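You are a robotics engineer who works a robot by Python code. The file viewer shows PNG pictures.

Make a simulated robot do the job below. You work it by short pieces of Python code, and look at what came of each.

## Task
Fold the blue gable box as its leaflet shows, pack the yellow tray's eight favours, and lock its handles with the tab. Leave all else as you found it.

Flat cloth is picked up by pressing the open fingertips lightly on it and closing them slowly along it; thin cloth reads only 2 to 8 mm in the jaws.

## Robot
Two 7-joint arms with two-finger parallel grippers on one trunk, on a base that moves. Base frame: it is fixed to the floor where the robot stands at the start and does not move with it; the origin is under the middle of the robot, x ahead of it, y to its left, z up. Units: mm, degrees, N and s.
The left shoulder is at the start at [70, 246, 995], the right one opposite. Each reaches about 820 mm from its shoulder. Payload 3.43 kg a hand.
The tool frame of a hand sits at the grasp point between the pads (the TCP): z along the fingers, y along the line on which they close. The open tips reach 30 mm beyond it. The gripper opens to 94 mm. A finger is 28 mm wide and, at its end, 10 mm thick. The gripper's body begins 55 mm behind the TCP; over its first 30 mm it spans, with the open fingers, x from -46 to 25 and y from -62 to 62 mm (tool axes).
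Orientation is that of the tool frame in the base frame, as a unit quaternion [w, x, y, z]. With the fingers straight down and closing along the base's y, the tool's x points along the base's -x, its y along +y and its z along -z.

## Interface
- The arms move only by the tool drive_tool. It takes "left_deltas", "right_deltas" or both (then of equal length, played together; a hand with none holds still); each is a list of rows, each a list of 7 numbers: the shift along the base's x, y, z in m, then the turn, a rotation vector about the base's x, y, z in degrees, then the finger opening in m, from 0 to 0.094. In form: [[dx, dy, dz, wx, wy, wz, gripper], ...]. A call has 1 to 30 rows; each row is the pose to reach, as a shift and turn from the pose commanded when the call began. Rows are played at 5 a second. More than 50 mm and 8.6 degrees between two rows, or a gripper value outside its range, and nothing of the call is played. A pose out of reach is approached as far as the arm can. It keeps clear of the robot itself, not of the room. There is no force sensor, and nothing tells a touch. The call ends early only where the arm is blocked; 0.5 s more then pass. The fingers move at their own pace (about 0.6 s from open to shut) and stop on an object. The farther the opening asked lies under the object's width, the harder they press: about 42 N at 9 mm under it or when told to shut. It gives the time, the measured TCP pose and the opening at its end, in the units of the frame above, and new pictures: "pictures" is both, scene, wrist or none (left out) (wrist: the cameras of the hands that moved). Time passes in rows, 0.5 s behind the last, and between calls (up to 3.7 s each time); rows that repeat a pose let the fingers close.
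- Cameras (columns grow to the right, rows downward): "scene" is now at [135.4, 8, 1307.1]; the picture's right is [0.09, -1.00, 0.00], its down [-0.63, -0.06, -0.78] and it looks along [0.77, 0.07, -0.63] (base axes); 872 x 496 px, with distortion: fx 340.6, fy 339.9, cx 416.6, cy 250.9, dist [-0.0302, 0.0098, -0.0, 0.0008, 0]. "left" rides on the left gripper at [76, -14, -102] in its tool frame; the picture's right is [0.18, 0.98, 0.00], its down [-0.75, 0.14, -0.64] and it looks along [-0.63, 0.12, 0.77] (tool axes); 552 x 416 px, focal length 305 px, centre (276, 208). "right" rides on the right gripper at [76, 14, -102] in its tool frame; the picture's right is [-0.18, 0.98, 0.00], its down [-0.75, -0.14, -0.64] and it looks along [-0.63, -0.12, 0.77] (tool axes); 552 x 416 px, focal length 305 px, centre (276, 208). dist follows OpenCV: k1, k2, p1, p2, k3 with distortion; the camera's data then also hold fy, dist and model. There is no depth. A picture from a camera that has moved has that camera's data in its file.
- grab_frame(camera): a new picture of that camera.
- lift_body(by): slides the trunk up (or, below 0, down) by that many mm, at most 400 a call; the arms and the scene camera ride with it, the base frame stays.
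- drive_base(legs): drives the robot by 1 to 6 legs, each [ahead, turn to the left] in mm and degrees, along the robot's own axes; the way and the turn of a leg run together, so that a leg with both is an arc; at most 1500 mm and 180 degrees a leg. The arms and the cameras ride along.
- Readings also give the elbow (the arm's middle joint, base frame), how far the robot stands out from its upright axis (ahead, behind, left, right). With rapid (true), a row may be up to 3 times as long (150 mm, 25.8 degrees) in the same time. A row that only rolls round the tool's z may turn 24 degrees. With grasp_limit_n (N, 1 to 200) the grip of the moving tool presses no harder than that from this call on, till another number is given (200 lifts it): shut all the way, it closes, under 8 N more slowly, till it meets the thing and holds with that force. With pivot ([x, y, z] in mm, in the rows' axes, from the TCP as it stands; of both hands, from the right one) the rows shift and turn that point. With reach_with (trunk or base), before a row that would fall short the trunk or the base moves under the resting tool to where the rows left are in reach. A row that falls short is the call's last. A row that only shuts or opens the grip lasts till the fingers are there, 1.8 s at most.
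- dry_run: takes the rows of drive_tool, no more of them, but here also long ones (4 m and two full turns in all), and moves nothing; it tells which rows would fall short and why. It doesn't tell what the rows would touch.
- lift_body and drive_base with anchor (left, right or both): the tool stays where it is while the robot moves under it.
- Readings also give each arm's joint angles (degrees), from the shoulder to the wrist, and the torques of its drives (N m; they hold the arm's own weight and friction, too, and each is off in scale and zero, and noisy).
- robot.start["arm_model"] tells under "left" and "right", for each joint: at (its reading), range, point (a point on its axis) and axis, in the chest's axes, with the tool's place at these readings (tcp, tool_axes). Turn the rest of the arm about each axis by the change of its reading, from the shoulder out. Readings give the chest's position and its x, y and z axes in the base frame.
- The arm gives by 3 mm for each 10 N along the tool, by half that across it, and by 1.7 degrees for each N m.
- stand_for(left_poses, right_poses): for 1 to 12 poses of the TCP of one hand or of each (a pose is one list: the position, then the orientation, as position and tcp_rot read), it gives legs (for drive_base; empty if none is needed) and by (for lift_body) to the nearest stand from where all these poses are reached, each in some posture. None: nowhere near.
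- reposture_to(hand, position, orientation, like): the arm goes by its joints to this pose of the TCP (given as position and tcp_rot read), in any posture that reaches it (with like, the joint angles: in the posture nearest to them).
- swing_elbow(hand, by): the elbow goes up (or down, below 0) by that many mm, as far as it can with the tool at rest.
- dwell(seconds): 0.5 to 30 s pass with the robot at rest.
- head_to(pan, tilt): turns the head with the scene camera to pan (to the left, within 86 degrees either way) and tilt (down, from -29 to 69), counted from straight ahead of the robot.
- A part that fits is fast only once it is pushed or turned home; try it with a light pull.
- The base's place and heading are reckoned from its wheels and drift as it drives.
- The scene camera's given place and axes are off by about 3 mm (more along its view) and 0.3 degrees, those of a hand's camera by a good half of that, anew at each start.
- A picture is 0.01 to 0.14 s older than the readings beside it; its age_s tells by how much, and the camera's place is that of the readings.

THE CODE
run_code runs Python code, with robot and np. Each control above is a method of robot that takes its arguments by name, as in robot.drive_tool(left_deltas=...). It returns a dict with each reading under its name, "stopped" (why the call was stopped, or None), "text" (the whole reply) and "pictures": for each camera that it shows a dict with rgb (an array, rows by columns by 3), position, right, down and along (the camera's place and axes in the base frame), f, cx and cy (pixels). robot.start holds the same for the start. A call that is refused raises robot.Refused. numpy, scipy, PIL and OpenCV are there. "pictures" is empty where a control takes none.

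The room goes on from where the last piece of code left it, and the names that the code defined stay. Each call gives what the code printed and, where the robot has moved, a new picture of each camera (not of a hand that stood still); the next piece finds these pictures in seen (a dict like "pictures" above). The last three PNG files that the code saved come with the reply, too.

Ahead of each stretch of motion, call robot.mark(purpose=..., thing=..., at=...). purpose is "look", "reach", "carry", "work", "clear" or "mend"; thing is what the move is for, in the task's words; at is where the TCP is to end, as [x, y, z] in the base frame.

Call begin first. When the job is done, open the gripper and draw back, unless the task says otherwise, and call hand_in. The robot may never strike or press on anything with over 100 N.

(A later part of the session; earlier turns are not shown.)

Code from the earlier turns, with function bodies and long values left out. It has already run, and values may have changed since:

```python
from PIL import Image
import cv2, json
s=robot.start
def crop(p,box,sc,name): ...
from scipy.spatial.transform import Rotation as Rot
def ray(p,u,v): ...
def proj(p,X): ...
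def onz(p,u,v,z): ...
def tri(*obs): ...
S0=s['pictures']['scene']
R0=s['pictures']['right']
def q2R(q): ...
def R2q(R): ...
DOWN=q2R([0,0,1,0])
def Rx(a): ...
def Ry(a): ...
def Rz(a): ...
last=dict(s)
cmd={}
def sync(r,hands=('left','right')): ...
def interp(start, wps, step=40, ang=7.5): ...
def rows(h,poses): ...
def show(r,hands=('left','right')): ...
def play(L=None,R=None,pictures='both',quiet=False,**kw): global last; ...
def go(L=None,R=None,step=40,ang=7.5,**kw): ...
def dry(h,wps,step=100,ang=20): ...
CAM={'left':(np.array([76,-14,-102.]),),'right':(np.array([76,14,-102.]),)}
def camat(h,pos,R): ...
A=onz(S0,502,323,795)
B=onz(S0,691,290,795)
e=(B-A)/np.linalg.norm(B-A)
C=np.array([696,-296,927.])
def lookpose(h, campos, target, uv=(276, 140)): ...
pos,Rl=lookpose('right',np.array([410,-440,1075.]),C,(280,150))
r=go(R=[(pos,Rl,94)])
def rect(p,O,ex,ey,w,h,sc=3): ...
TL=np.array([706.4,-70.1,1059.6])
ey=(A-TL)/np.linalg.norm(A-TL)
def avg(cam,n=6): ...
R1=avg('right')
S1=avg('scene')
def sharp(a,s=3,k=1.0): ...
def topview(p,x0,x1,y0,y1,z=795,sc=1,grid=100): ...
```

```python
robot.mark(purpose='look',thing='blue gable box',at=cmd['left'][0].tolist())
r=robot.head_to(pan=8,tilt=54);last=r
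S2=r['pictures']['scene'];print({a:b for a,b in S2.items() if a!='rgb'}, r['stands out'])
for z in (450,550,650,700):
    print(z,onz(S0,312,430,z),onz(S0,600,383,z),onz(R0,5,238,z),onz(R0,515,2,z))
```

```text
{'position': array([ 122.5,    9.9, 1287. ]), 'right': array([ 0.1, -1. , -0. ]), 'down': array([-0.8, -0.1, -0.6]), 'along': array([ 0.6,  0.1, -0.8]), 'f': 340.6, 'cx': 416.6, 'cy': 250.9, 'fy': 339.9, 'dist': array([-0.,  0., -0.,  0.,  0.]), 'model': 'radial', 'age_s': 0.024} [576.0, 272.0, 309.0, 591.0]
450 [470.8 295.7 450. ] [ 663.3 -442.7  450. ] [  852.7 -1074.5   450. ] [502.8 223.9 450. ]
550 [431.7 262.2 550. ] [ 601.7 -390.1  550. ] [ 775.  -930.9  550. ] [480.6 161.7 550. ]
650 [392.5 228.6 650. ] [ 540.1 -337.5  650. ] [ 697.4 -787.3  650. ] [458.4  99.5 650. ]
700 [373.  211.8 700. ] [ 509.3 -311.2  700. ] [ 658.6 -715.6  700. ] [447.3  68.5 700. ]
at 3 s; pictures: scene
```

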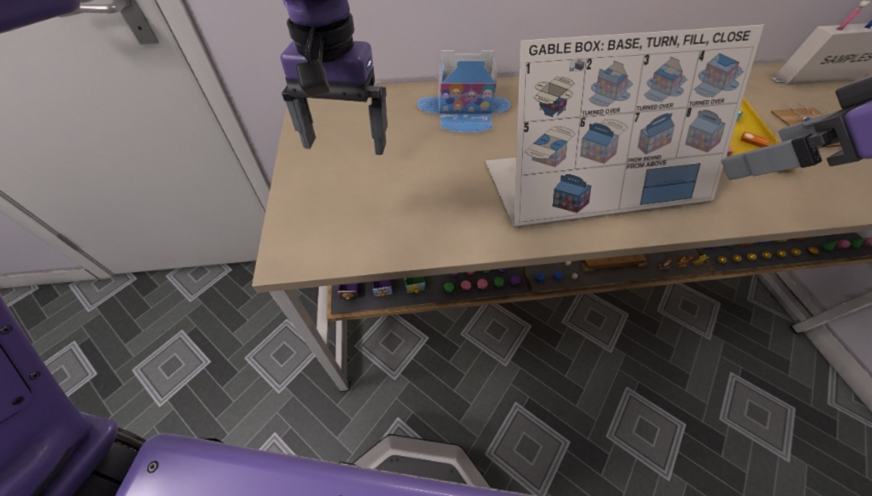

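```python
np.set_printoptions(precision=2,suppress=True,linewidth=160)
for z in (150,250,350): print(z,onz(S2,392,434,z),onz(S2,462,444,z),onz(S2,352,462,z),onz(S2,490,485,z))
print('leg',onz(S2,344,391,0),'corner',onz(S2,253,286,795),onz(S2,870,226,795),onz(S2,286,100,795))
print('wall',onz(S2,390,83,795),onz(S2,510,76,795))
S2=avg('scene')
crop(S2,(410,40,520,140),10,'b.png')
```

```text
150 [259.41 103.46 150.  ] [ 261.73 -105.01  150.  ] [171.9  204.19 150.  ] [ 171.07 -188.36  150.  ]
250 [247.37  95.23 250.  ] [249.48 -94.9  250.  ] [167.56 187.11 250.  ] [ 166.79 -170.92  250.  ]
350 [235.33  87.   350.  ] [237.24 -84.8  350.  ] [163.21 170.02 350.  ] [ 162.52 -153.48  350.  ]
leg [390.44 312.33   0.  ] corner [366.23 320.2  795.  ] [ 654.97 -796.21  795.  ] [922.03 473.84 795.  ]
wall [1044.45  214.09  795.  ] [1132.26 -121.4   795.  ]
at 3 s; pictures: b.png
```

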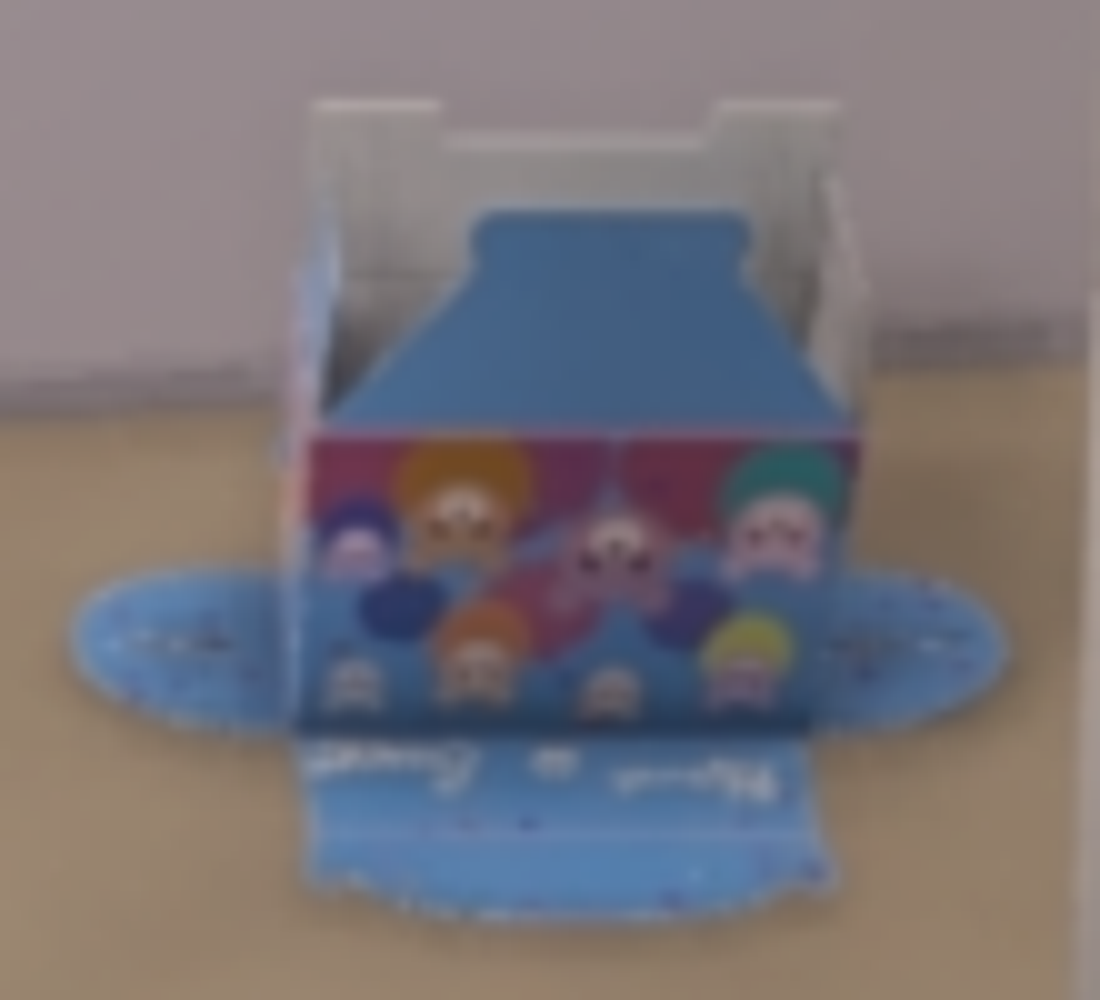

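```python
def px(u,v,off=(410,40),sc=10): return (u/sc+off[0]-.5,v/sc+off[1]-.5)
FL=onz(S2,*px(300,737),797);FR=onz(S2,*px(810,735),797);print(FL,FR,np.linalg.norm(FR-FL))
a=(FR-FL)/np.linalg.norm(FR-FL);b=np.cross([0,0,1],a);print('yaw',np.degrees(np.arctan2(b[1],b[0])))
def onplane(p,u,v,P0,n):
    o,d=ray(p,u,v);return o+d*((P0-o)@n)/(d@n)
def loc(X): return np.array([(X-FL)@a,(X-FL)@b,X[2]-795])
for nm,q in dict(tl=(308,435),tr=(862,435),tongL=(478,212),tongR=(748,212),neckL=(475,270),neckR=(745,270)).items(): print(nm,loc(onplane(S2,*px(*q),FL,b)))
for nm,q in dict(earback=(285,565),eartipL=(70,640),eartipR=(1008,648),earbackR=(850,565),handletop=(570,920),crease=(560,835)).items(): print(nm,loc(onz(S2,*px(*q),797)))
for W in (78,82,86):
  for nm,q in dict(cl=(325,278),nl=(313,103),nr=(840,103),n1=(440,145),n2=(710,145)).items(): print(W,nm,loc(onplane(S2,*px(*q),FL+W*b,b)))
AM=s['arm_model']
def fk(h,q):
    m=AM[h];T=np.eye(4);pts=[]
    for i in range(7):
        ax=np.array(m['axis'][i]);ax=ax/np.linalg.norm(ax);p=np.array(m['point'][i])
        pts.append(T[:3,:3]@p+T[:3,3])
        Ri=Rot.from_rotvec(ax*np.radians(q[i]-m['at'][i])).as_matrix();Ti=np.eye(4);Ti[:3,:3]=Ri;Ti[:3,3]=p-Ri@p;T=T@Ti
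    return T[:3,:3]@m['tcp']+T[:3,3],T[:3,:3]@np.array(m['tool_axes']).T,np.array(pts)
p,M,pts=fk('right',last['right_joint angles']);print(p+last['chest position'],last['right_position'],M[:,2],pts[3]+last['chest position'])
```

```text
[910.22  61.22 797.  ] [929.52 -66.88 797.  ] 129.54279676134783
yaw 8.56760751460806
tl [-2.33  0.   80.41]
tr [128.36   0.    80.03]
tongL [ 32.85   0.   131.37]
tongR [ 93.33   0.   131.25]
neckL [ 33.39   0.   118.57]
neckR [ 94.67   0.   118.44]
earback [ 0.16 81.67  2.  ]
eartipL [-57.79  45.58   2.  ]
eartipR [187.12  40.08   2.  ]
earbackR [151.75  80.74   2.  ]
handletop [ 60.77 -78.21   2.  ]
crease [ 61.76 -43.21   2.  ]
78 cl [ 6.06 78.   79.71]
78 nl [  0.72  78.   121.22]
78 nr [127.32  78.   120.98]
78 n1 [ 32.01  78.   111.44]
78 n2 [ 97.47  78.   111.31]
82 cl [ 6.4 82.  77.8]
82 nl [  1.03  82.   119.5 ]
82 nr [128.22  82.   119.26]
82 n1 [ 32.47  82.   109.68]
82 n2 [ 98.23  82.   109.55]
86 cl [ 6.73 86.   75.89]
86 nl [  1.34  86.   117.78]
86 nr [129.11  86.   117.54]
86 n1 [ 32.92  86.   107.92]
86 n2 [ 98.99  86.   107.79]
[ 518.58 -386.2  1039.53] [519.3, -386.3, 1038.4] [ 0.53  0.25 -0.81] [ 121.88 -523.93 1064.26]
at 3 s; pictures: none, as the robot has not moved
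```

```python
from scipy.optimize import least_squares
def tool(z,x):
    z=np.array(z,float);z/=np.linalg.norm(z);x=np.array(x,float);x=x-z*(x@z);x/=np.linalg.norm(x)
    return Rot.from_matrix(np.c_[x,np.cross(z,x),z])
def dirv(yaw,pitch): 
    y,p=np.radians([yaw,pitch]);return np.array([np.cos(y)*np.cos(p),np.sin(y)*np.cos(p),-np.sin(p)])
UP=np.array([0,0,1.])
def ik(h,pos,R,q0,base=(0,0,0),cz=995,w=0.02,lim=True):
    B=Rz(base[2]);p=B.inv().apply(np.array(pos)-[base[0],base[1],cz]);Rt=B.inv()*R
    lo,hi=np.array(AM[h]['range']).T
    if not lim: lo=lo.copy();hi=hi.copy();lo[4:]=-400;hi[4:]=400
    q0=np.clip(q0,lo+.01,hi-.01)
    def f(q):
        t,M,_=fk(h,q);return np.r_[t-p,200*(Rot.from_matrix(M)*Rt.inv()).as_rotvec(),w*(q-q0)]
    o=least_squares(f,q0,bounds=(lo,hi));pts=B.apply(fk(h,o.x)[2])+[base[0],base[1],cz]
    return o.x,np.linalg.norm(o.fun[:6]),pts
def sim(h,start,wps,q0,base=(0,0,0),cz=995,lim=True):
    q=np.array(q0,float);st=start
    for wp in wps:
        ps=interp(st,[wp],60,15);em=0
        for p,R,g in ps: q,er,pts=ik(h,p,R,q,base,cz,lim=lim);em=max(em,er)
        st=ps[-1];print(np.round(q),'err',round(em,1),'elb',np.round(pts[3]),'wr',np.round(pts[5]))
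    return q
Rg=tool(dirv(8.5-90,7),UP)
Rready=Rz(20)*Rg
print('ready',(Rready*DOWN.inv()).as_rotvec(degrees=True))
q=sim('left',cmd['left'],[([570,400,960],Rready,94)],last['left_joint angles'])
r=dry('left',[([570,400,960],Rready,94)])
BS=(188,-33,-20)
st=[Rz(-20).apply([570,400,960])+[188,-33,0],Rg,94];print(st[0])
Rw=tool(dirv(-60,7),UP)
q2=sim('left',st,[([943,110,850],Rg,94),([952,49,842],Rg,94),([590,180,842],Rw,80),([590,180,950],Rw,80),(None,Rw*Rz(90),80),(None,Rw*Rz(179),80)],q,BS,lim=False)
```

```text
ready [-83.2   49.5   94.04]
[147.  51.  -5.  79.  73. -88.  87.] err 0.0 elb [ 192.  474. 1129.] wr [480. 566. 983.]
every row is in reach
[860.43 147.93 960.  ]
[102.  41.  17.  43.  88. -97.  91.] err 0.0 elb [ 612.  270. 1015.] wr [915. 297. 873.]
[100.  35.  18.  42.  89. -91.  88.] err 0.0 elb [ 621.  239. 1010.] wr [924. 236. 865.]
[167.  38. -64. 142.  99. -94.  29.] err 0.0 elb [ 461.  341. 1199.] wr [496. 343. 865.]
[ 170.   11.  -65.  144.  111. -117.   59.] err 15.4 elb [ 422.  229. 1268.] wr [512. 356. 971.]
[ 167.   10.  -65.  144.  114. -120.  -30.] err 15.4 elb [ 432.  220. 1267.] wr [512. 356. 971.]
[ 165.    8.  -65.  144.  118. -124. -117.] err 15.4 elb [ 442.  209. 1264.] wr [512. 356. 971.]
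at 3 s; pictures: scene
```

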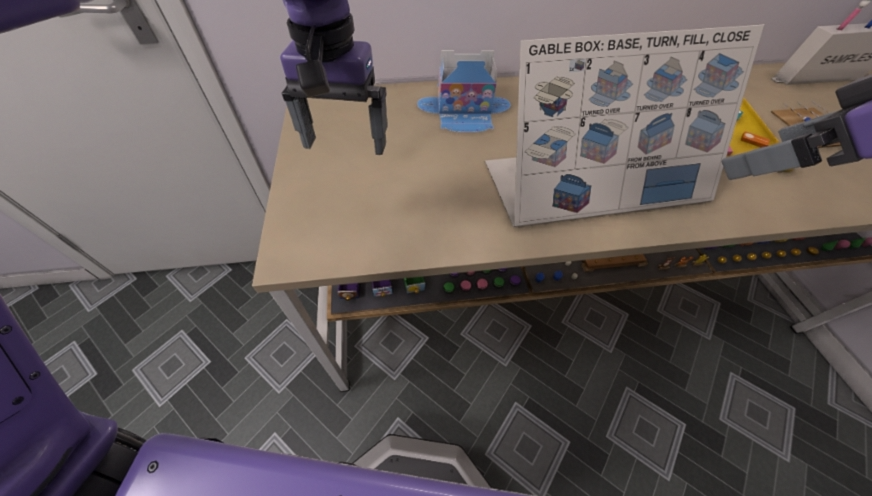

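```python
robot.mark(purpose='reach',thing='blue gable box',at=[860,150,950])
r=go(L=[([560,410,950],Rready,94)],pictures='none',ang=8.4)
def basemove(legs,**kw):
    global last
    r=robot.drive_base(legs=legs,**kw);last=r;sync(r);show(r);return r
if not r['stopped']: r=basemove([[192,-20]])
```

```text
left [560.0, 409.3, 950.3] w 94.2 z [0.47, -0.87, -0.12] x [0.06, -0.1, 0.99] J [148.1, 52.5, -7.8, 79.8, 73.2, -89.0, 86.3] elb [186.5, 476.7, 1129.3] err [ 0.  -0.7  0.3]
t 7.2 stopped None chest [-0.5, 0.5, 995.8] base [1.8, 0.1, 0.1]
left [859.6, 166.7, 951.1] w 94.2 z [0.16, -0.98, -0.12] x [0.02, -0.12, 0.99] J [148.2, 52.5, -7.8, 79.9, 73.1, -88.9, 86.2] elb [532.9, 356.5, 1127.6] err [0. 0. 0.]
right [555.5, -571.4, 1038.6] w 94.0 z [0.58, 0.06, -0.81] x [-0.77, -0.28, -0.57] J [155.2, 77.9, 50.0, 101.3, -44.5, -90.1, 12.1] elb [139.2, -571.3, 1065.4] err [0. 0. 0.]
t 9.4 stopped None chest [195.7, -32.7, 994.0] base [194.7, -34.9, -19.7]
at 9 s; pictures: scene, right, left
```

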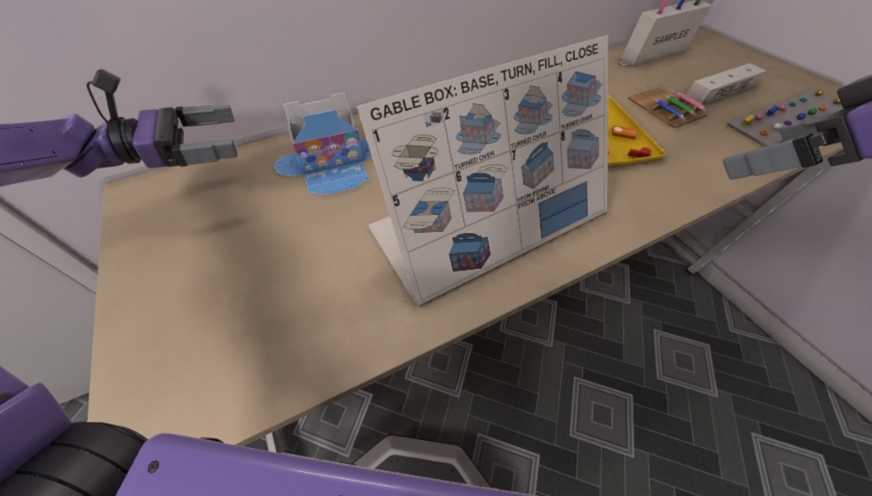

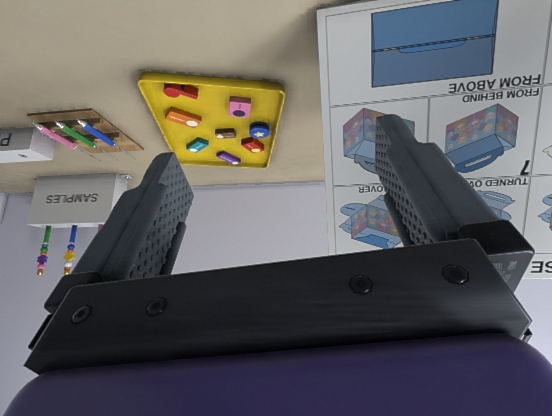

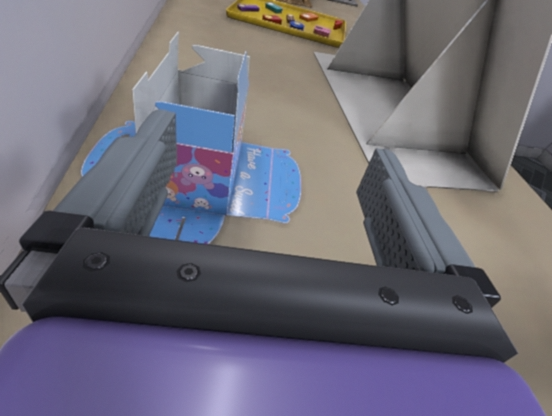

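```python
S3=avg('scene');L3=avg('left');R3=avg('right')
def gcrop(p,box,sc,name,pts=None,step=10,k=0.6):
    im=np.array(Image.fromarray(p['rgb']).crop(box).resize((int((box[2]-box[0])*sc),int((box[3]-box[1])*sc)),Image.BICUBIC))
    if k: im=sharp(im,sc*1.0,k)
    im=im.copy()
    for u in range((box[0]//step+1)*step,box[2],step):
        x=int((u-box[0]+.5)*sc);cv2.line(im,(x,0),(x,6),(255,255,0),1)
        if u%(2*step)==0: cv2.putText(im,str(u),(x-12,18),0,0.4,(255,255,0),1)
    for v in range((box[1]//step+1)*step,box[3],step):
        y=int((v-box[1]+.5)*sc);cv2.line(im,(0,y),(6,y),(255,255,0),1)
        if v%(2*step)==0: cv2.putText(im,str(v),(8,y+4),0,0.4,(255,255,0),1)
    if pts is not None:
        for pl in pts:
            uv=(proj(p,pl)-box[:2]+.5)*sc
            if len(uv)==1: cv2.drawMarker(im,tuple(int(t) for t in uv[0]),(0,255,0),0,9,1)
            else: cv2.polylines(im,[np.round(uv).astype(np.int32)],False,(0,255,0),1)
    Image.fromarray(im).save(name)
gcrop(L3,(70,20,310,250),5,'a.png')
gcrop(S3,(270,85,380,200),9,'b.png')
gcrop(R3,(130,60,295,175),7,'c.png')
print(onz(S3,417,305,795),A,onz(S3,607,211,795),B)
```

```text
[ 559.36 -115.12  795.  ] [ 561.37 -114.29  795.  ] [ 684.8  -522.18  795.  ] [ 685.71 -522.59  795.  ]
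at 9 s; pictures: a.png, b.png, c.png
```

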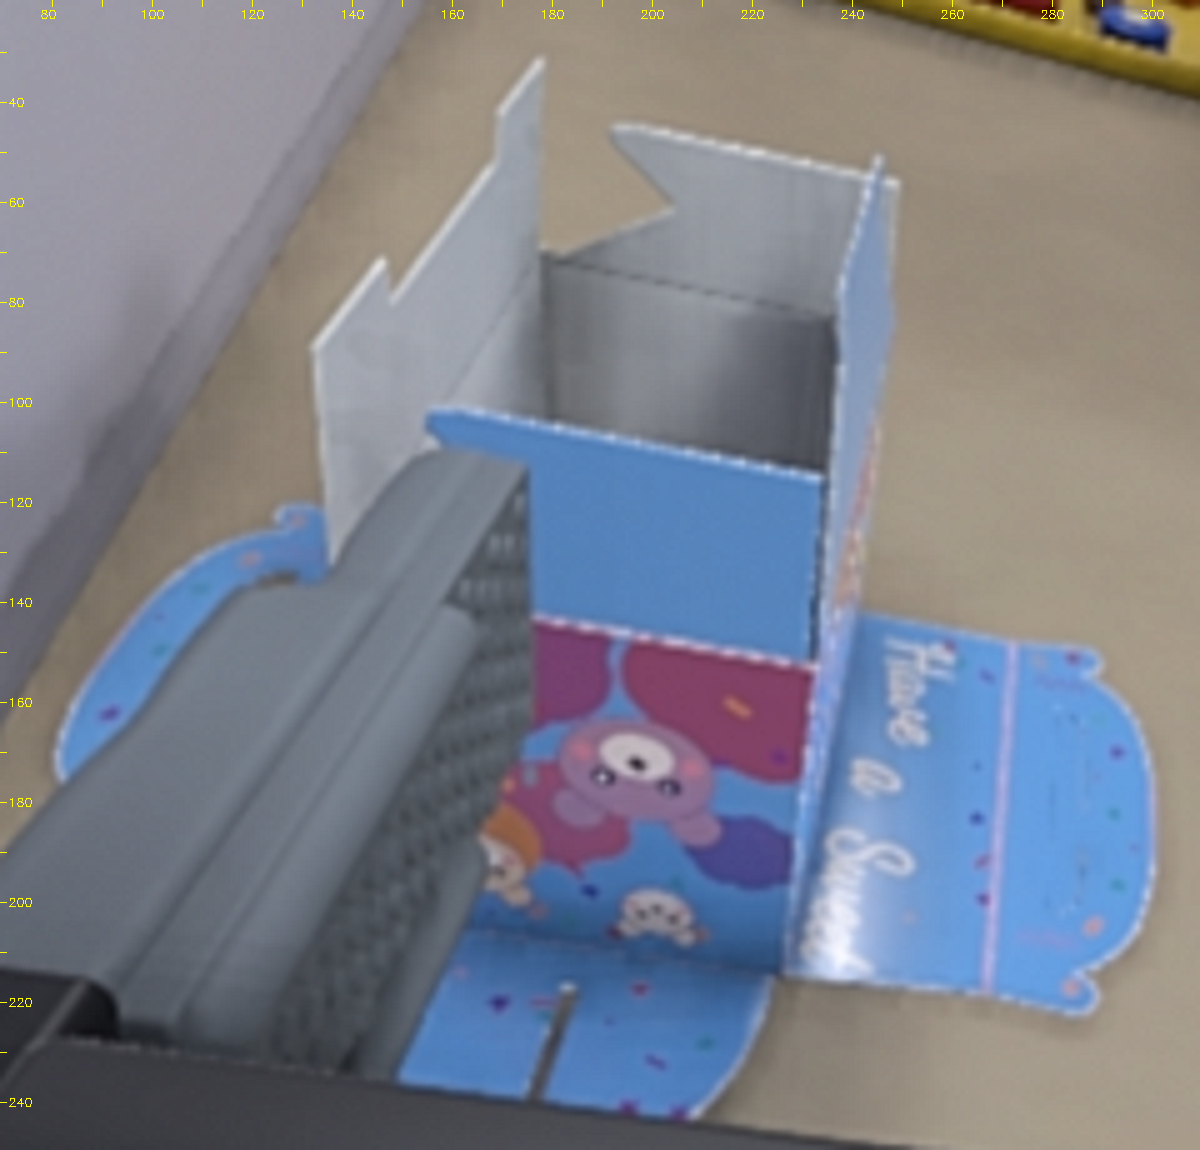

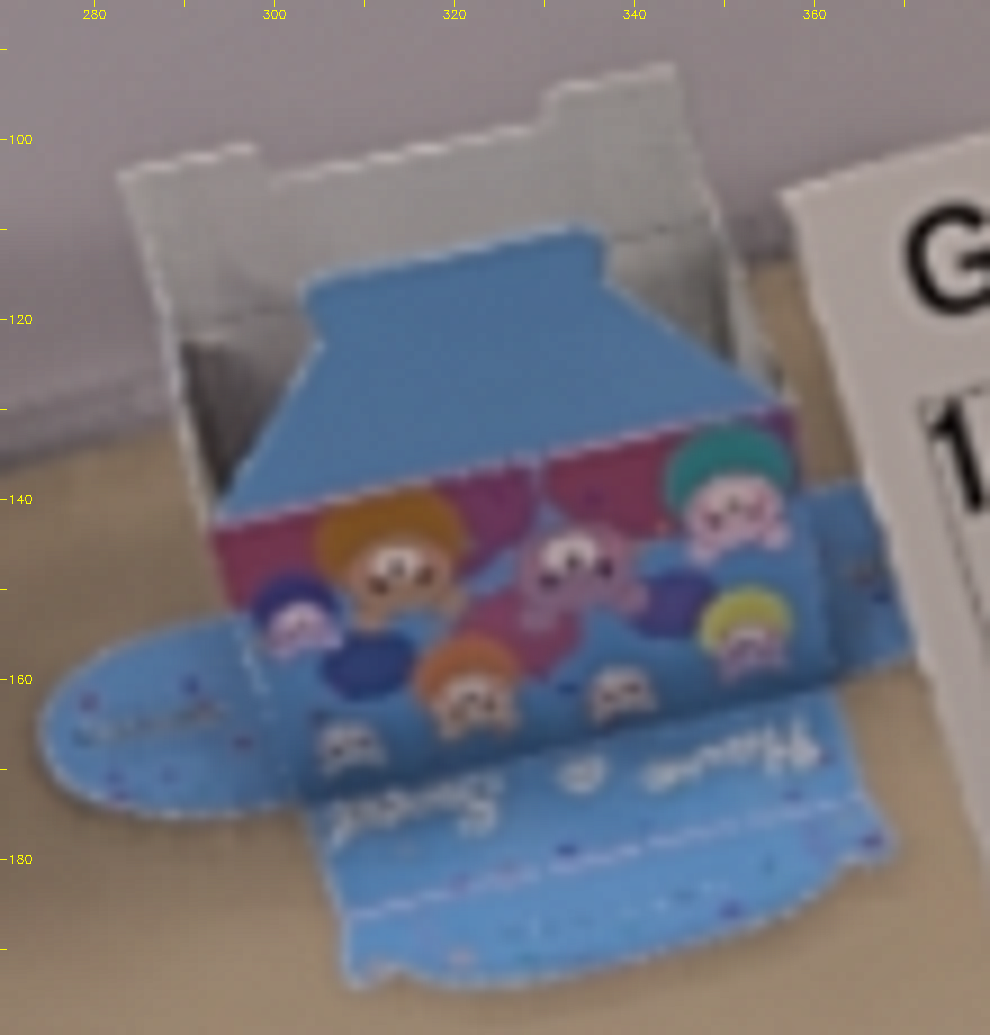

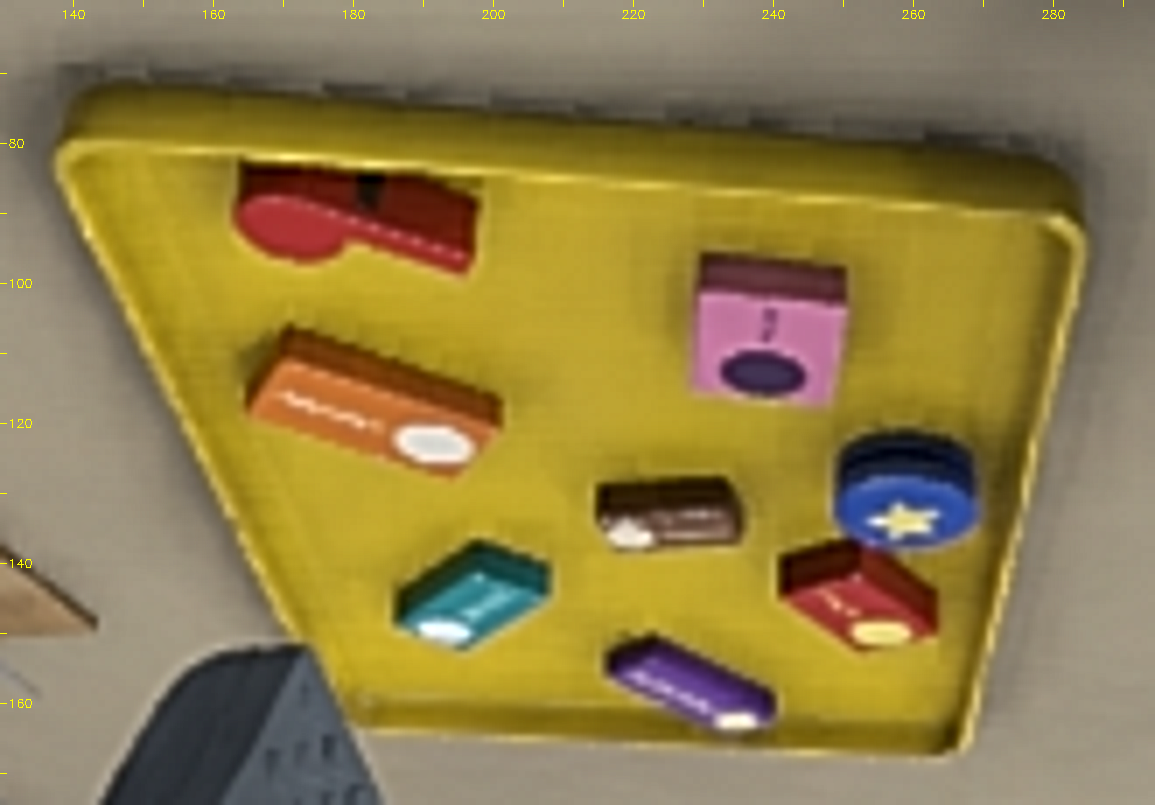

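```python
obs=dict(FLtop=((233.5,153),(293,143)),FLbot=((226,214.5),(303,174)),FRbot=((241.5,142),(362,161)),Ntl=((132.5,89),(282.7,104)),Ntr=((178,31),(344.3,91.7)),n1=((147.5,80),(299,105.3)),n2=((169,52),(330,98.5)),tongR=((245,50.5),(336,109.7)),crL=((267,218),(307.5,186.5)),crR=((272,148.5),(365,173)))
P={}
for k,(l,sc_) in obs.items():
    X,er=tri((L3,*l),(S3,*sc_));P[k]=X;print(k,X,er,loc(X))
for nm,q in dict(FLbot=(226,214.5),FRbot=(241.5,142),crL=(267,218),crR=(272,148.5),slot=(183,217),hf=(300.5,186),hb=(81,171)).items(): print(nm,loc(onz(L3,*q,796)))
for nm,q in dict(FLtop=(233.5,153),BRtop=(178,70.5),crease=(236,84)).items(): print(nm,loc(onz(L3,*q,875.5)))
for nm,q in dict(hook=(192,45),v=(204.5,62),top=(249.5,56),root=(182,71.5)).items(): print(nm,loc(onplane(L3,*q,FL+128*a,a)))
for nm,q in dict(hook=(154,103),top=(234,115)).items(): print(nm,loc(onplane(L3,*q,FL-2*a,a)))
```

```text
FLtop [903.04  58.87 880.9 ] [0.5, 0.5] [ 1.25 -7.45 85.9 ]
FLbot [903.57  60.03 803.26] [0.0, 0.0] [ 0.19 -6.76  8.26]
FRbot [920.9  -66.72 802.5 ] [0.0, 0.0] [128.11  -8.5    7.5 ]
Ntl [977.77  68.61 920.32] [0.2, 0.2] [  2.75  67.9  125.32]
Ntr [995.09 -53.65 921.37] [0.6, 0.6] [126.23  66.81 126.37]
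n1 [981.54  39.16 912.63] [0.7, 0.7] [ 32.44  67.24 117.63]
n2 [991.5  -22.87 912.44] [0.6, 0.6] [ 95.26  67.84 117.44]
tongR [922.3  -33.69 927.54] [0.5, 0.5] [ 95.66  -2.2  132.54]
crL [862.64  50.95 803.67] [0.2, 0.2] [  3.07 -48.58   8.67]
crR [880.33 -68.94 803.1 ] [0.3, 0.3] [124.26 -48.95   8.1 ]
FLbot [ 6.54 -6.31  1.  ]
FRbot [137.23  -8.18   1.  ]
crL [ 10.05 -49.41   1.  ]
crR [134.6  -49.68   1.  ]
slot [-4.98 34.96  1.  ]
hf [ 69.08 -87.48   1.  ]
hb [ 37.11 150.35   1.  ]
FLtop [ 7.6  -7.28 80.5 ]
BRtop [138.26  71.64  80.5 ]
crease [133.22   5.89  80.5 ]
hook [128.    53.47 114.73]
v [128.    40.58 100.17]
top [128.    -5.68 115.63]
root [128.    64.61  85.15]
hook [ -2.    52.06 120.11]
top [ -2.    -5.33 122.28]
at 9 s; pictures: none, as the robot has not moved
```

```python
gcrop(L3,(290,0,552,220),4,'a.png')
yaw=8.0
a=dirv(yaw-90,0);b=dirv(yaw,0)
E=np.array([942,66,0.])
Rg=tool(dirv(yaw-90,7),UP)
pre=E-55*a+[0,0,862]
robot.mark(purpose='reach',thing='blue gable box',at=pre.tolist())
r=robot.dry_run(left_deltas=rows('left',interp(cmd['left'],[(pre,Rg,94),(E+18*a+[0,0,850],Rg,94)])));print(r['text'])
if 'every row' in r['text']:
    r=go(L=[(E-80*a+[0,0,900],Rg,94),(pre,Rg,94,2)],step=35)
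    L4=avg('left');gcrop(L4,(100,0,450,260),3.5,'b.png')
```

```text
every row is in reach
left [935.5, 117.9, 860.7] w 94.2 z [0.14, -0.98, -0.12] x [0.01, -0.12, 0.99] J [108.1, 44.3, 16.7, 50.8, 82.7, -94.8, 88.0] elb [612.4, 289.5, 1033.8] err [ 1.15 -2.56 -1.3 ]
t 11.1 stopped None chest [196.0, -32.9, 994.0] base [194.7, -34.9, -19.7]
at 11 s; pictures: scene, left, a.png, b.png
```

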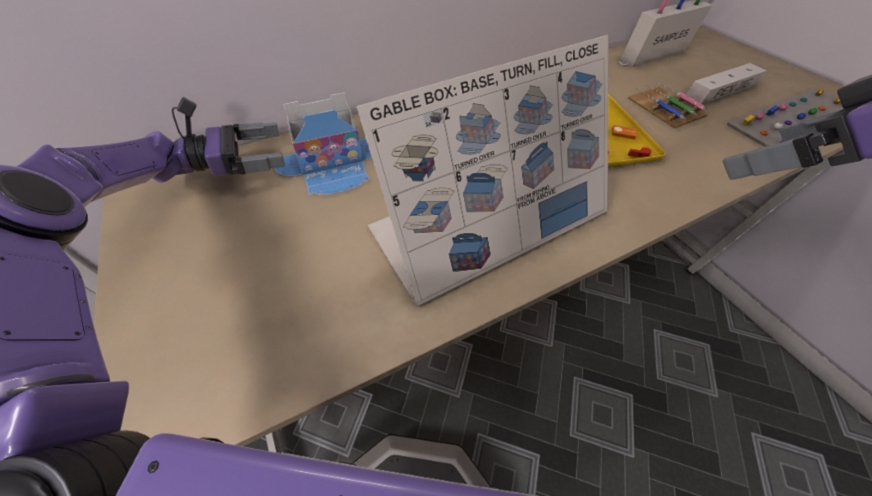

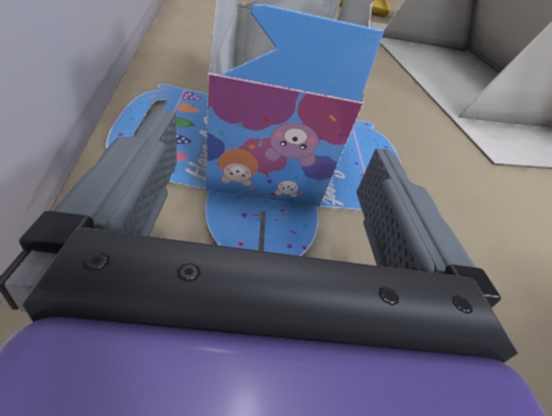

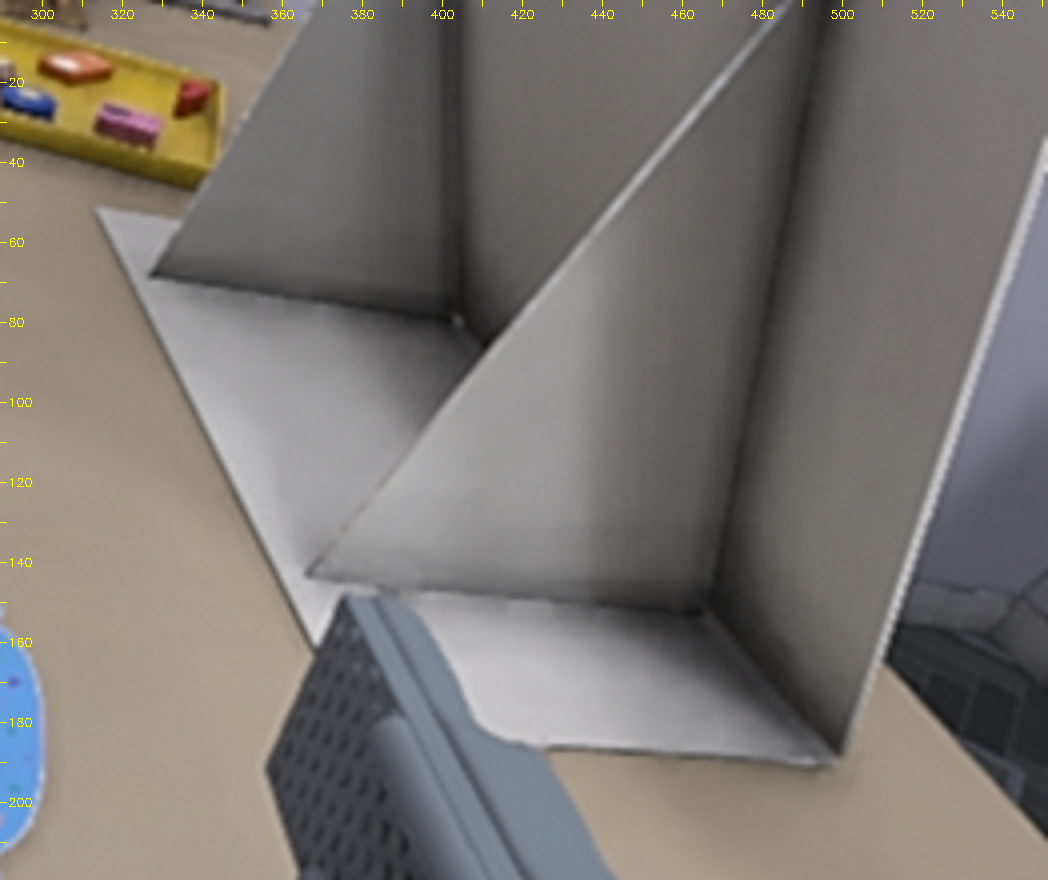

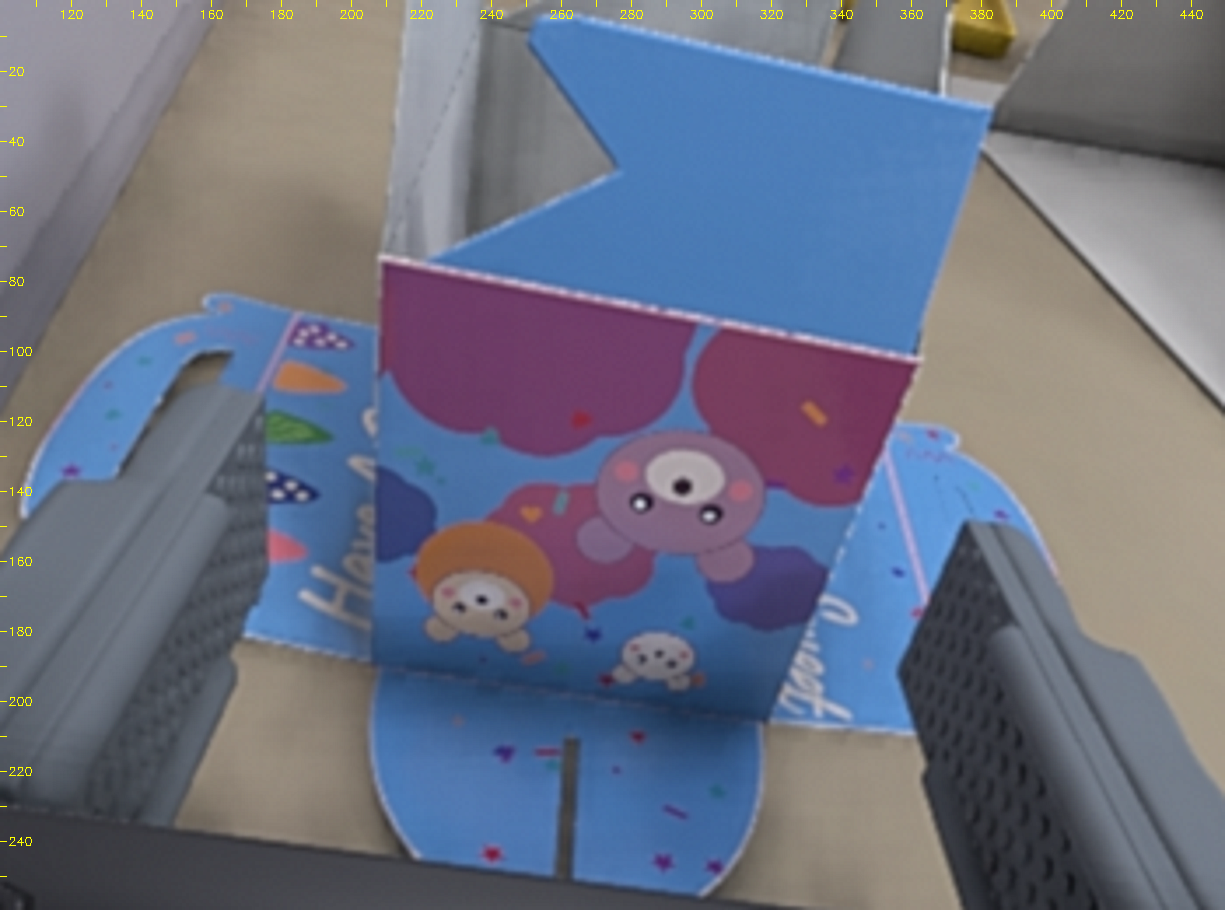

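```python
g=robot.grab_frame(camera='left');print(g['text'][:900])
for k,(p3,p4) in dict(FLtop=((233.5,153),(362.5,102)),FLbot=((226,214.5),(319,206)),nose=((197,172.2),(294.6,138.6)),top=((234,115),(383.5,30)),slot=((183,217),(263,210.5)),crR=((272,148.5),(351.5,122)),bear=((201,202.3),(288,187.5))).items():
    X,er=tri((L3,*p3),(L4,*p4));P[k]=X;print(k,X,er)
for k,q in dict(BLtop=(208,73),FLtop=(362.5,102),BLbot=(206,190),FLbot=(319,206),hook=(250.5,9),v=(277,49),root=(221,74.5),top=(383.5,30)).items():
    X=onplane(L4,*q,P['FLtop'],a);print(k,X,(X-P['FLtop'])@b)
print(tri((L3,499,189),(S3,417,305)))
```

```text
taken
FLtop [903.66  55.39 877.88] [0.2, 0.2]
FLbot [904.32  56.54 798.9 ] [0.2, 0.2]
nose [933.4   60.68 850.11] [0.2, 0.2]
top [906.94  52.27 911.03] [0.0, 0.0]
slot [941.67  76.66 802.27] [0.4, 0.4]
crR [880.09 -70.65 801.05] [1.1, 1.1]
bear [929.24  61.26 812.85] [0.1, 0.1]
BLtop [983.09  66.55 877.99] 80.20486153821012
FLtop [903.8   55.41 878.07] 0.13657974744282655
BLbot [982.98  66.53 797.16] 80.1012672540101
FLbot [903.98  55.43 797.57] 0.3250188086607967
hook [965.84  64.13 908.92] 62.79317577024719
v [951.97  62.18 895.28] 48.78174226150927
root [976.79  65.66 878.47] 73.8433948041437
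top [907.6   55.94 911.84] 3.981034111917552
(array([ 555.77, -114.78,  803.33]), [0.7, 0.7])
at 11 s; pictures: none, as the robot has not moved
```

```python
def tcp_of(h,p):
    c=CAM[h];R,_=Rot.align_vectors([p['right'],p['down'],p['along']],[c['right'],c['down'],c['along']])
    return p['position']-R.apply(c['position']),R
t,Rt=tcp_of('left',L4);print(t,cmd['left'][0],(Rt*cmd['left'][1].inv()).as_rotvec(degrees=True))
print({k:v for k,v in g.items() if k!='pictures'})
off=t-cmd['left'][0]
cmd['left'][0]=t.copy()
E=np.array([943.4,61,0.])
gp=E+18*a+[0,0,846]
robot.mark(purpose='reach',thing='blue gable box',at=gp.tolist())
r=go(L=[(E-25*a+[0,0,849],Rg,94),(gp,Rg,94,2)],step=35)
L5=r['pictures']['left']
```

```text
[935.16 118.97 858.1 ] [934.35 120.46 862.  ] [-0.05 -0.19  0.01]
{'stopped': None, 'text': 'taken', 'taken': ''}
left [946.0, 41.7, 846.0] w 94.2 z [0.14, -0.98, -0.12] x [0.02, -0.12, 0.99] J [105.2, 35.6, 17.0, 50.4, 87.1, -87.9, 83.6] elb [624.7, 249.2, 1030.5] err [ 0.09 -1.48  0.  ]
t 12.2 stopped None chest [197.8, -33.3, 993.0] base [194.7, -34.9, -19.7]
at 12 s; pictures: scene, left
```

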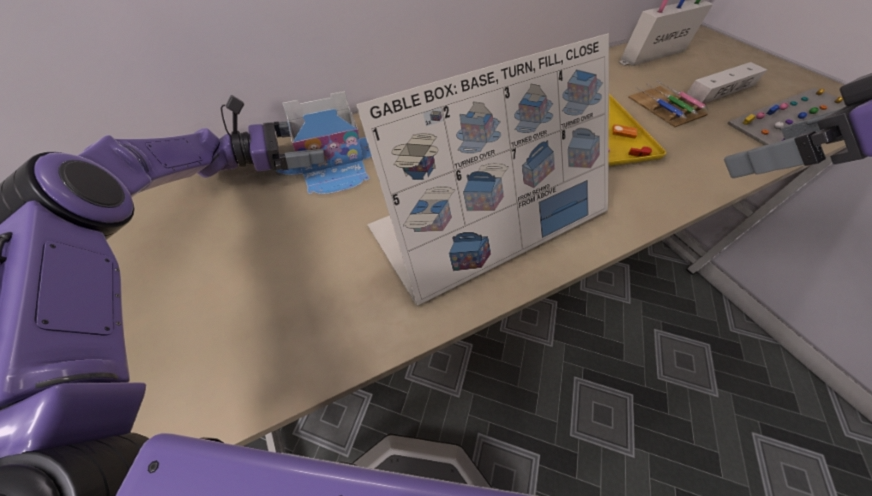

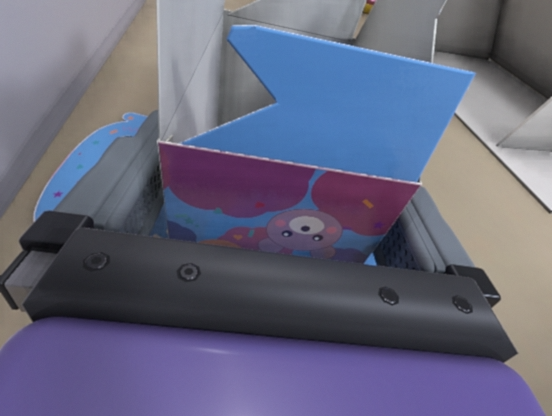

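```python
L5=avg('left',3);t,Rt=tcp_of('left',L5);print(t)
print(proj(L5,[[983.09,66.55,877.99],[903.66,55.39,877.88]]))
robot.mark(purpose='reach',thing='blue gable box',at=gp.tolist())
r=play(L=[(gp,Rg,0)],grasp_limit_n=10,pictures='wrist')
```

```text
[944.35  42.29 844.19]
[[156.   138.03]
 [416.54 180.92]]
left [946.4, 41.6, 845.8] w 82.8 z [0.14, -0.98, -0.12] x [0.02, -0.12, 0.99] J [105.1, 35.5, 17.1, 50.3, 87.1, -87.9, 83.6] elb [626.1, 246.2, 1028.0] err [ 0.49 -1.58 -0.2 ]
t 13.4 stopped None chest [197.9, -33.5, 993.0] base [194.7, -34.9, -19.7]
at 13 s; pictures: scene, left
```

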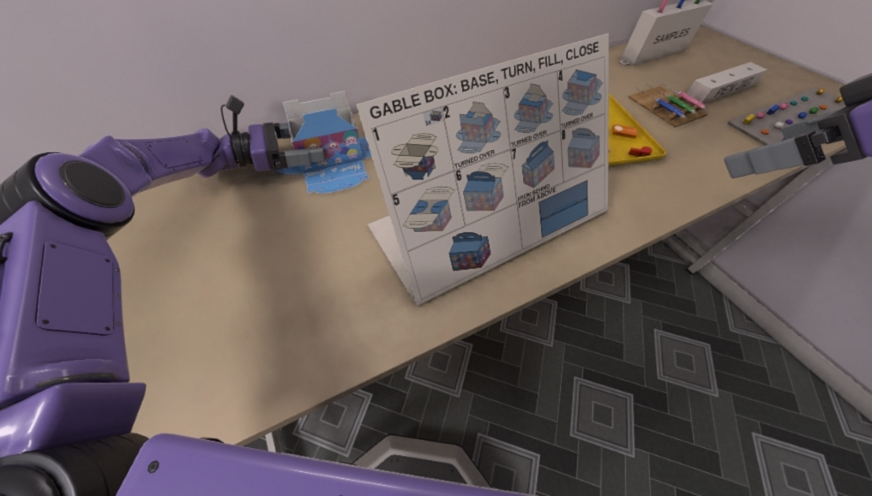

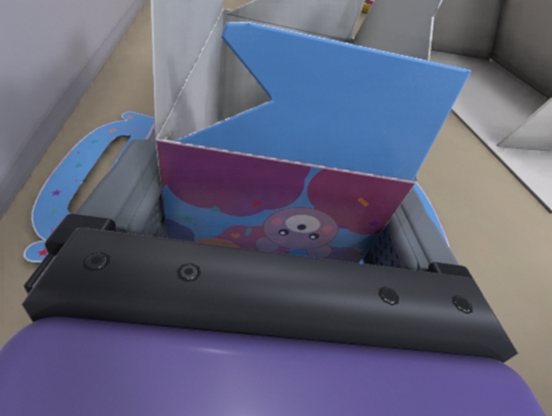

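```python
cmd['left'][0]=cmd['left'][0]+[0.3,-1.5,0]
L6=avg('left',3)
# box frame in the left tool frame: origin = centre of the base plane, a along the box, b across, z up
cB=np.array([943.6,61,878.])+65*a; cB=cB+b*((cmd['left'][0]-cB)@b)
RB=Rot.from_matrix(np.c_[a,b,UP])
inL=(cmd['left'][1].inv().apply(cB-cmd['left'][0]),cmd['left'][1].inv()*RB)
def left_for(c,RBx):
    R=RBx*inL[1].inv();return np.array(c,float)-R.apply(inL[0]),R
print(cB,inL[0])
def boxR(yaw): return Rot.from_matrix(np.c_[dirv(yaw-90,0),dirv(yaw,0),UP])
w1=left_for(cB+[-15,15,25],boxR(8));w2=left_for([850,110,905],boxR(10));w3=left_for([630,130,900],boxR(15))
Lw=[(*w1,0),(*w2,0),(*w3,0)]
B0=np.array(last['robot x, y, heading'])
Rr=Rz(B0[2])*Rz(20)*Ry(-15)*DOWN
pr=Rz(B0[2]).apply([450,-130,1040])+[B0[0],B0[1],0];print(pr)
sim('left',cmd['left'],Lw,last['left_joint angles'],B0)
sim('right',cmd['right'],[(pr,Rr,0)],last['right_joint angles'],B0)
print(robot.dry_run(left_deltas=rows('left',interp(cmd['left'],Lw)))['text'],robot.dry_run(right_deltas=rows('right',interp(cmd['right'],[(pr,Rr,0)])))['text'])
```

```text
[952.54  -3.38 878.  ] [37.31 -0.   41.26]
[ 574.54 -308.98 1040.  ]
[113.  39.  14.  58.  85. -87.  83.] err 0.0 elb [ 613.  265. 1058.] wr [905. 243. 894.]
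[140.  53.  -9.  84.  78. -88.  73.] err 0.0 elb [ 548.  347. 1107.] wr [809. 341. 896.]
[170.  36. -56. 132.  87. -95.  44.] err 0.0 elb [ 459.  335. 1208.] wr [569. 356. 891.]
[157.  37.  53. 108. -22. -90.  60.] err 0.0 elb [ 233. -474. 1214.] wr [ 525. -309. 1224.]
every row is in reach every row is in reach
at 13 s; pictures: scene
```

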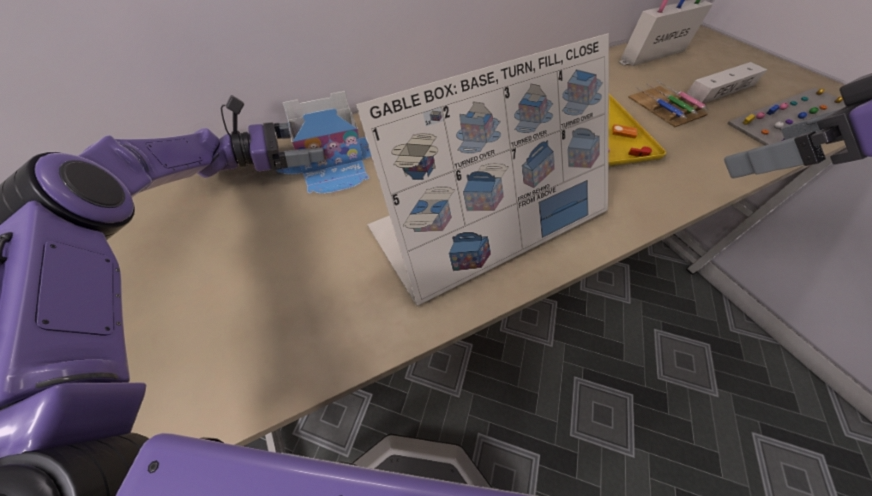

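```python
Rr=Rz(B0[2])*Ry(-12)*DOWN
pr=Rz(B0[2]).apply([440,-130,1040])+[B0[0],B0[1],0]
robot.mark(purpose='carry',thing='blue gable box',at=w3[0].tolist())
Lp=interp(cmd['left'],[(*w1,0,2),(*w2,0),(*w3,0)],38)
Rp=interp(cmd['right'],[(pr,Rr,0,len(Lp))])
r=play(Lp,Rp,pictures='none')
if not r['stopped'] and r['left_width']>70:
    r=basemove([[-115,35]],anchor='left')
```

```text
left [619.0, 173.9, 871.6] w 82.3 z [0.26, -0.96, -0.13] x [0.03, -0.12, 0.99] J [159.1, 28.7, -52.8, 133.2, 100.2, -107.0, 44.3] elb [494.4, 292.9, 1216.0] err [ 0.78 -0.05  3.6 ]
right [566.9, -305.9, 1041.8] w 0.2 z [0.2, -0.07, -0.98] x [-0.92, 0.34, -0.21] J [155.5, 35.4, 55.2, 107.4, -20.4, -97.3, 85.4] elb [244.0, -469.1, 1214.3] err [ 1.78 -0.29  1.8 ]
t 16.4 stopped None chest [196.1, -33.7, 995.2] base [194.6, -34.8, -19.7]
left [621.0, 168.3, 870.8] w 82.3 z [0.25, -0.96, -0.13] x [0.03, -0.12, 0.99] J [122.2, 9.0, 10.0, 82.2, 101.6, -91.0, 69.6] elb [327.5, 332.4, 1121.6] err [0. 0. 0.]
right [542.8, -47.1, 1041.2] w 0.2 z [0.2, 0.05, -0.98] x [-0.95, -0.24, -0.21] J [155.4, 35.5, 55.3, 107.2, -20.3, -97.5, 85.2] elb [369.0, -358.7, 1212.5] err [0. 0. 0.]
t 22.1 stopped None chest [83.9, -27.9, 994.2] base [81.8, -31.7, 14.7]
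at 22 s; pictures: scene, right, left
```

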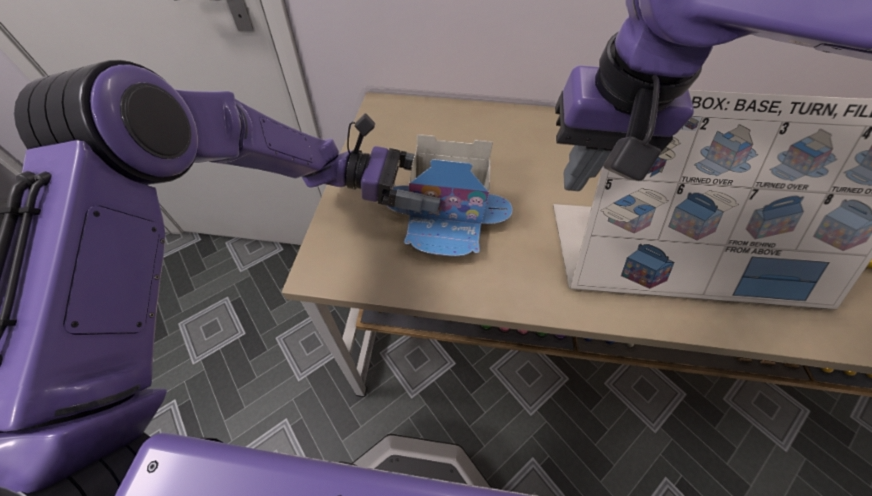

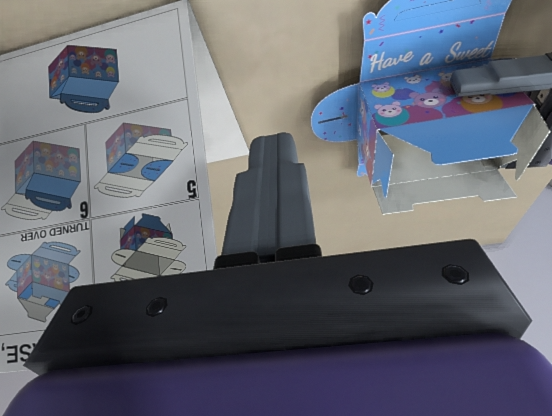

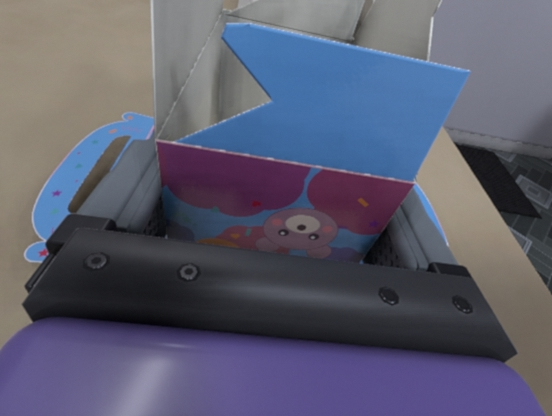

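```python
def boxpose():
    p,R,_=cmd['left'];return p+R.apply(inL[0]),R*inL[1]
cB,RB=boxpose();print(cB,RB.as_euler('zyx',degrees=True))
def W_(x,c=None,R=None):
    return (cB if c is None else c)+(RB if R is None else R).apply(np.array(x,float))
def wire(sL=0,sR=0,nf=0,tf=0):
    o=[W_([[-65,-40,0],[65,-40,0],[65,40,0],[-65,40,0],[-65,-40,0]]),W_([[-65,-40,0],[-65,-40,-80],[65,-40,-80],[65,-40,0]])]
    for sg,an in ((-1,sL),(1,sR)):
        sn,cs=np.sin(np.radians(an)),np.cos(np.radians(an))
        o.append(W_([[sg*(65-r*sn),y,r*cs] for y,r in ((-39,0),(-36,33.5),(21,33.5),(23,31),(9,17),(34,0))]))
    sn,cs=np.sin(np.radians(nf)),np.cos(np.radians(nf))
    o.append(W_([[x,40-r*sn,r*cs] for x,r in ((-64,0),(-62,40),(-33,40),(-32,32),(32,32),(33,40),(62,40),(64,0))]))
    sn,cs=np.sin(np.radians(tf)),np.cos(np.radians(tf))
    o.append(W_([[x,-40+r*sn,r*cs] for x,r in ((-63,0),(-30,36),(-31,47),(31,47),(30,36),(63,0))]))
    return o
S7=avg('scene',4);R7=avg('right',4);L7=avg('left',4)
gcrop(R7,(300,0,552,230),5,'a.png',wire());gcrop(S7,(380,120,530,270),7,'b.png',wire())
Image.fromarray(sharp(np.array(Image.fromarray(R7['rgb'][100:290,0:220][::-1,::-1].copy()).resize((1100,950),Image.BICUBIC)),5)).save('c.png')
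```

```text
[632.34 124.1  902.62] [-75.67   0.13   0.21]
at 22 s; pictures: a.png, b.png, c.png
```

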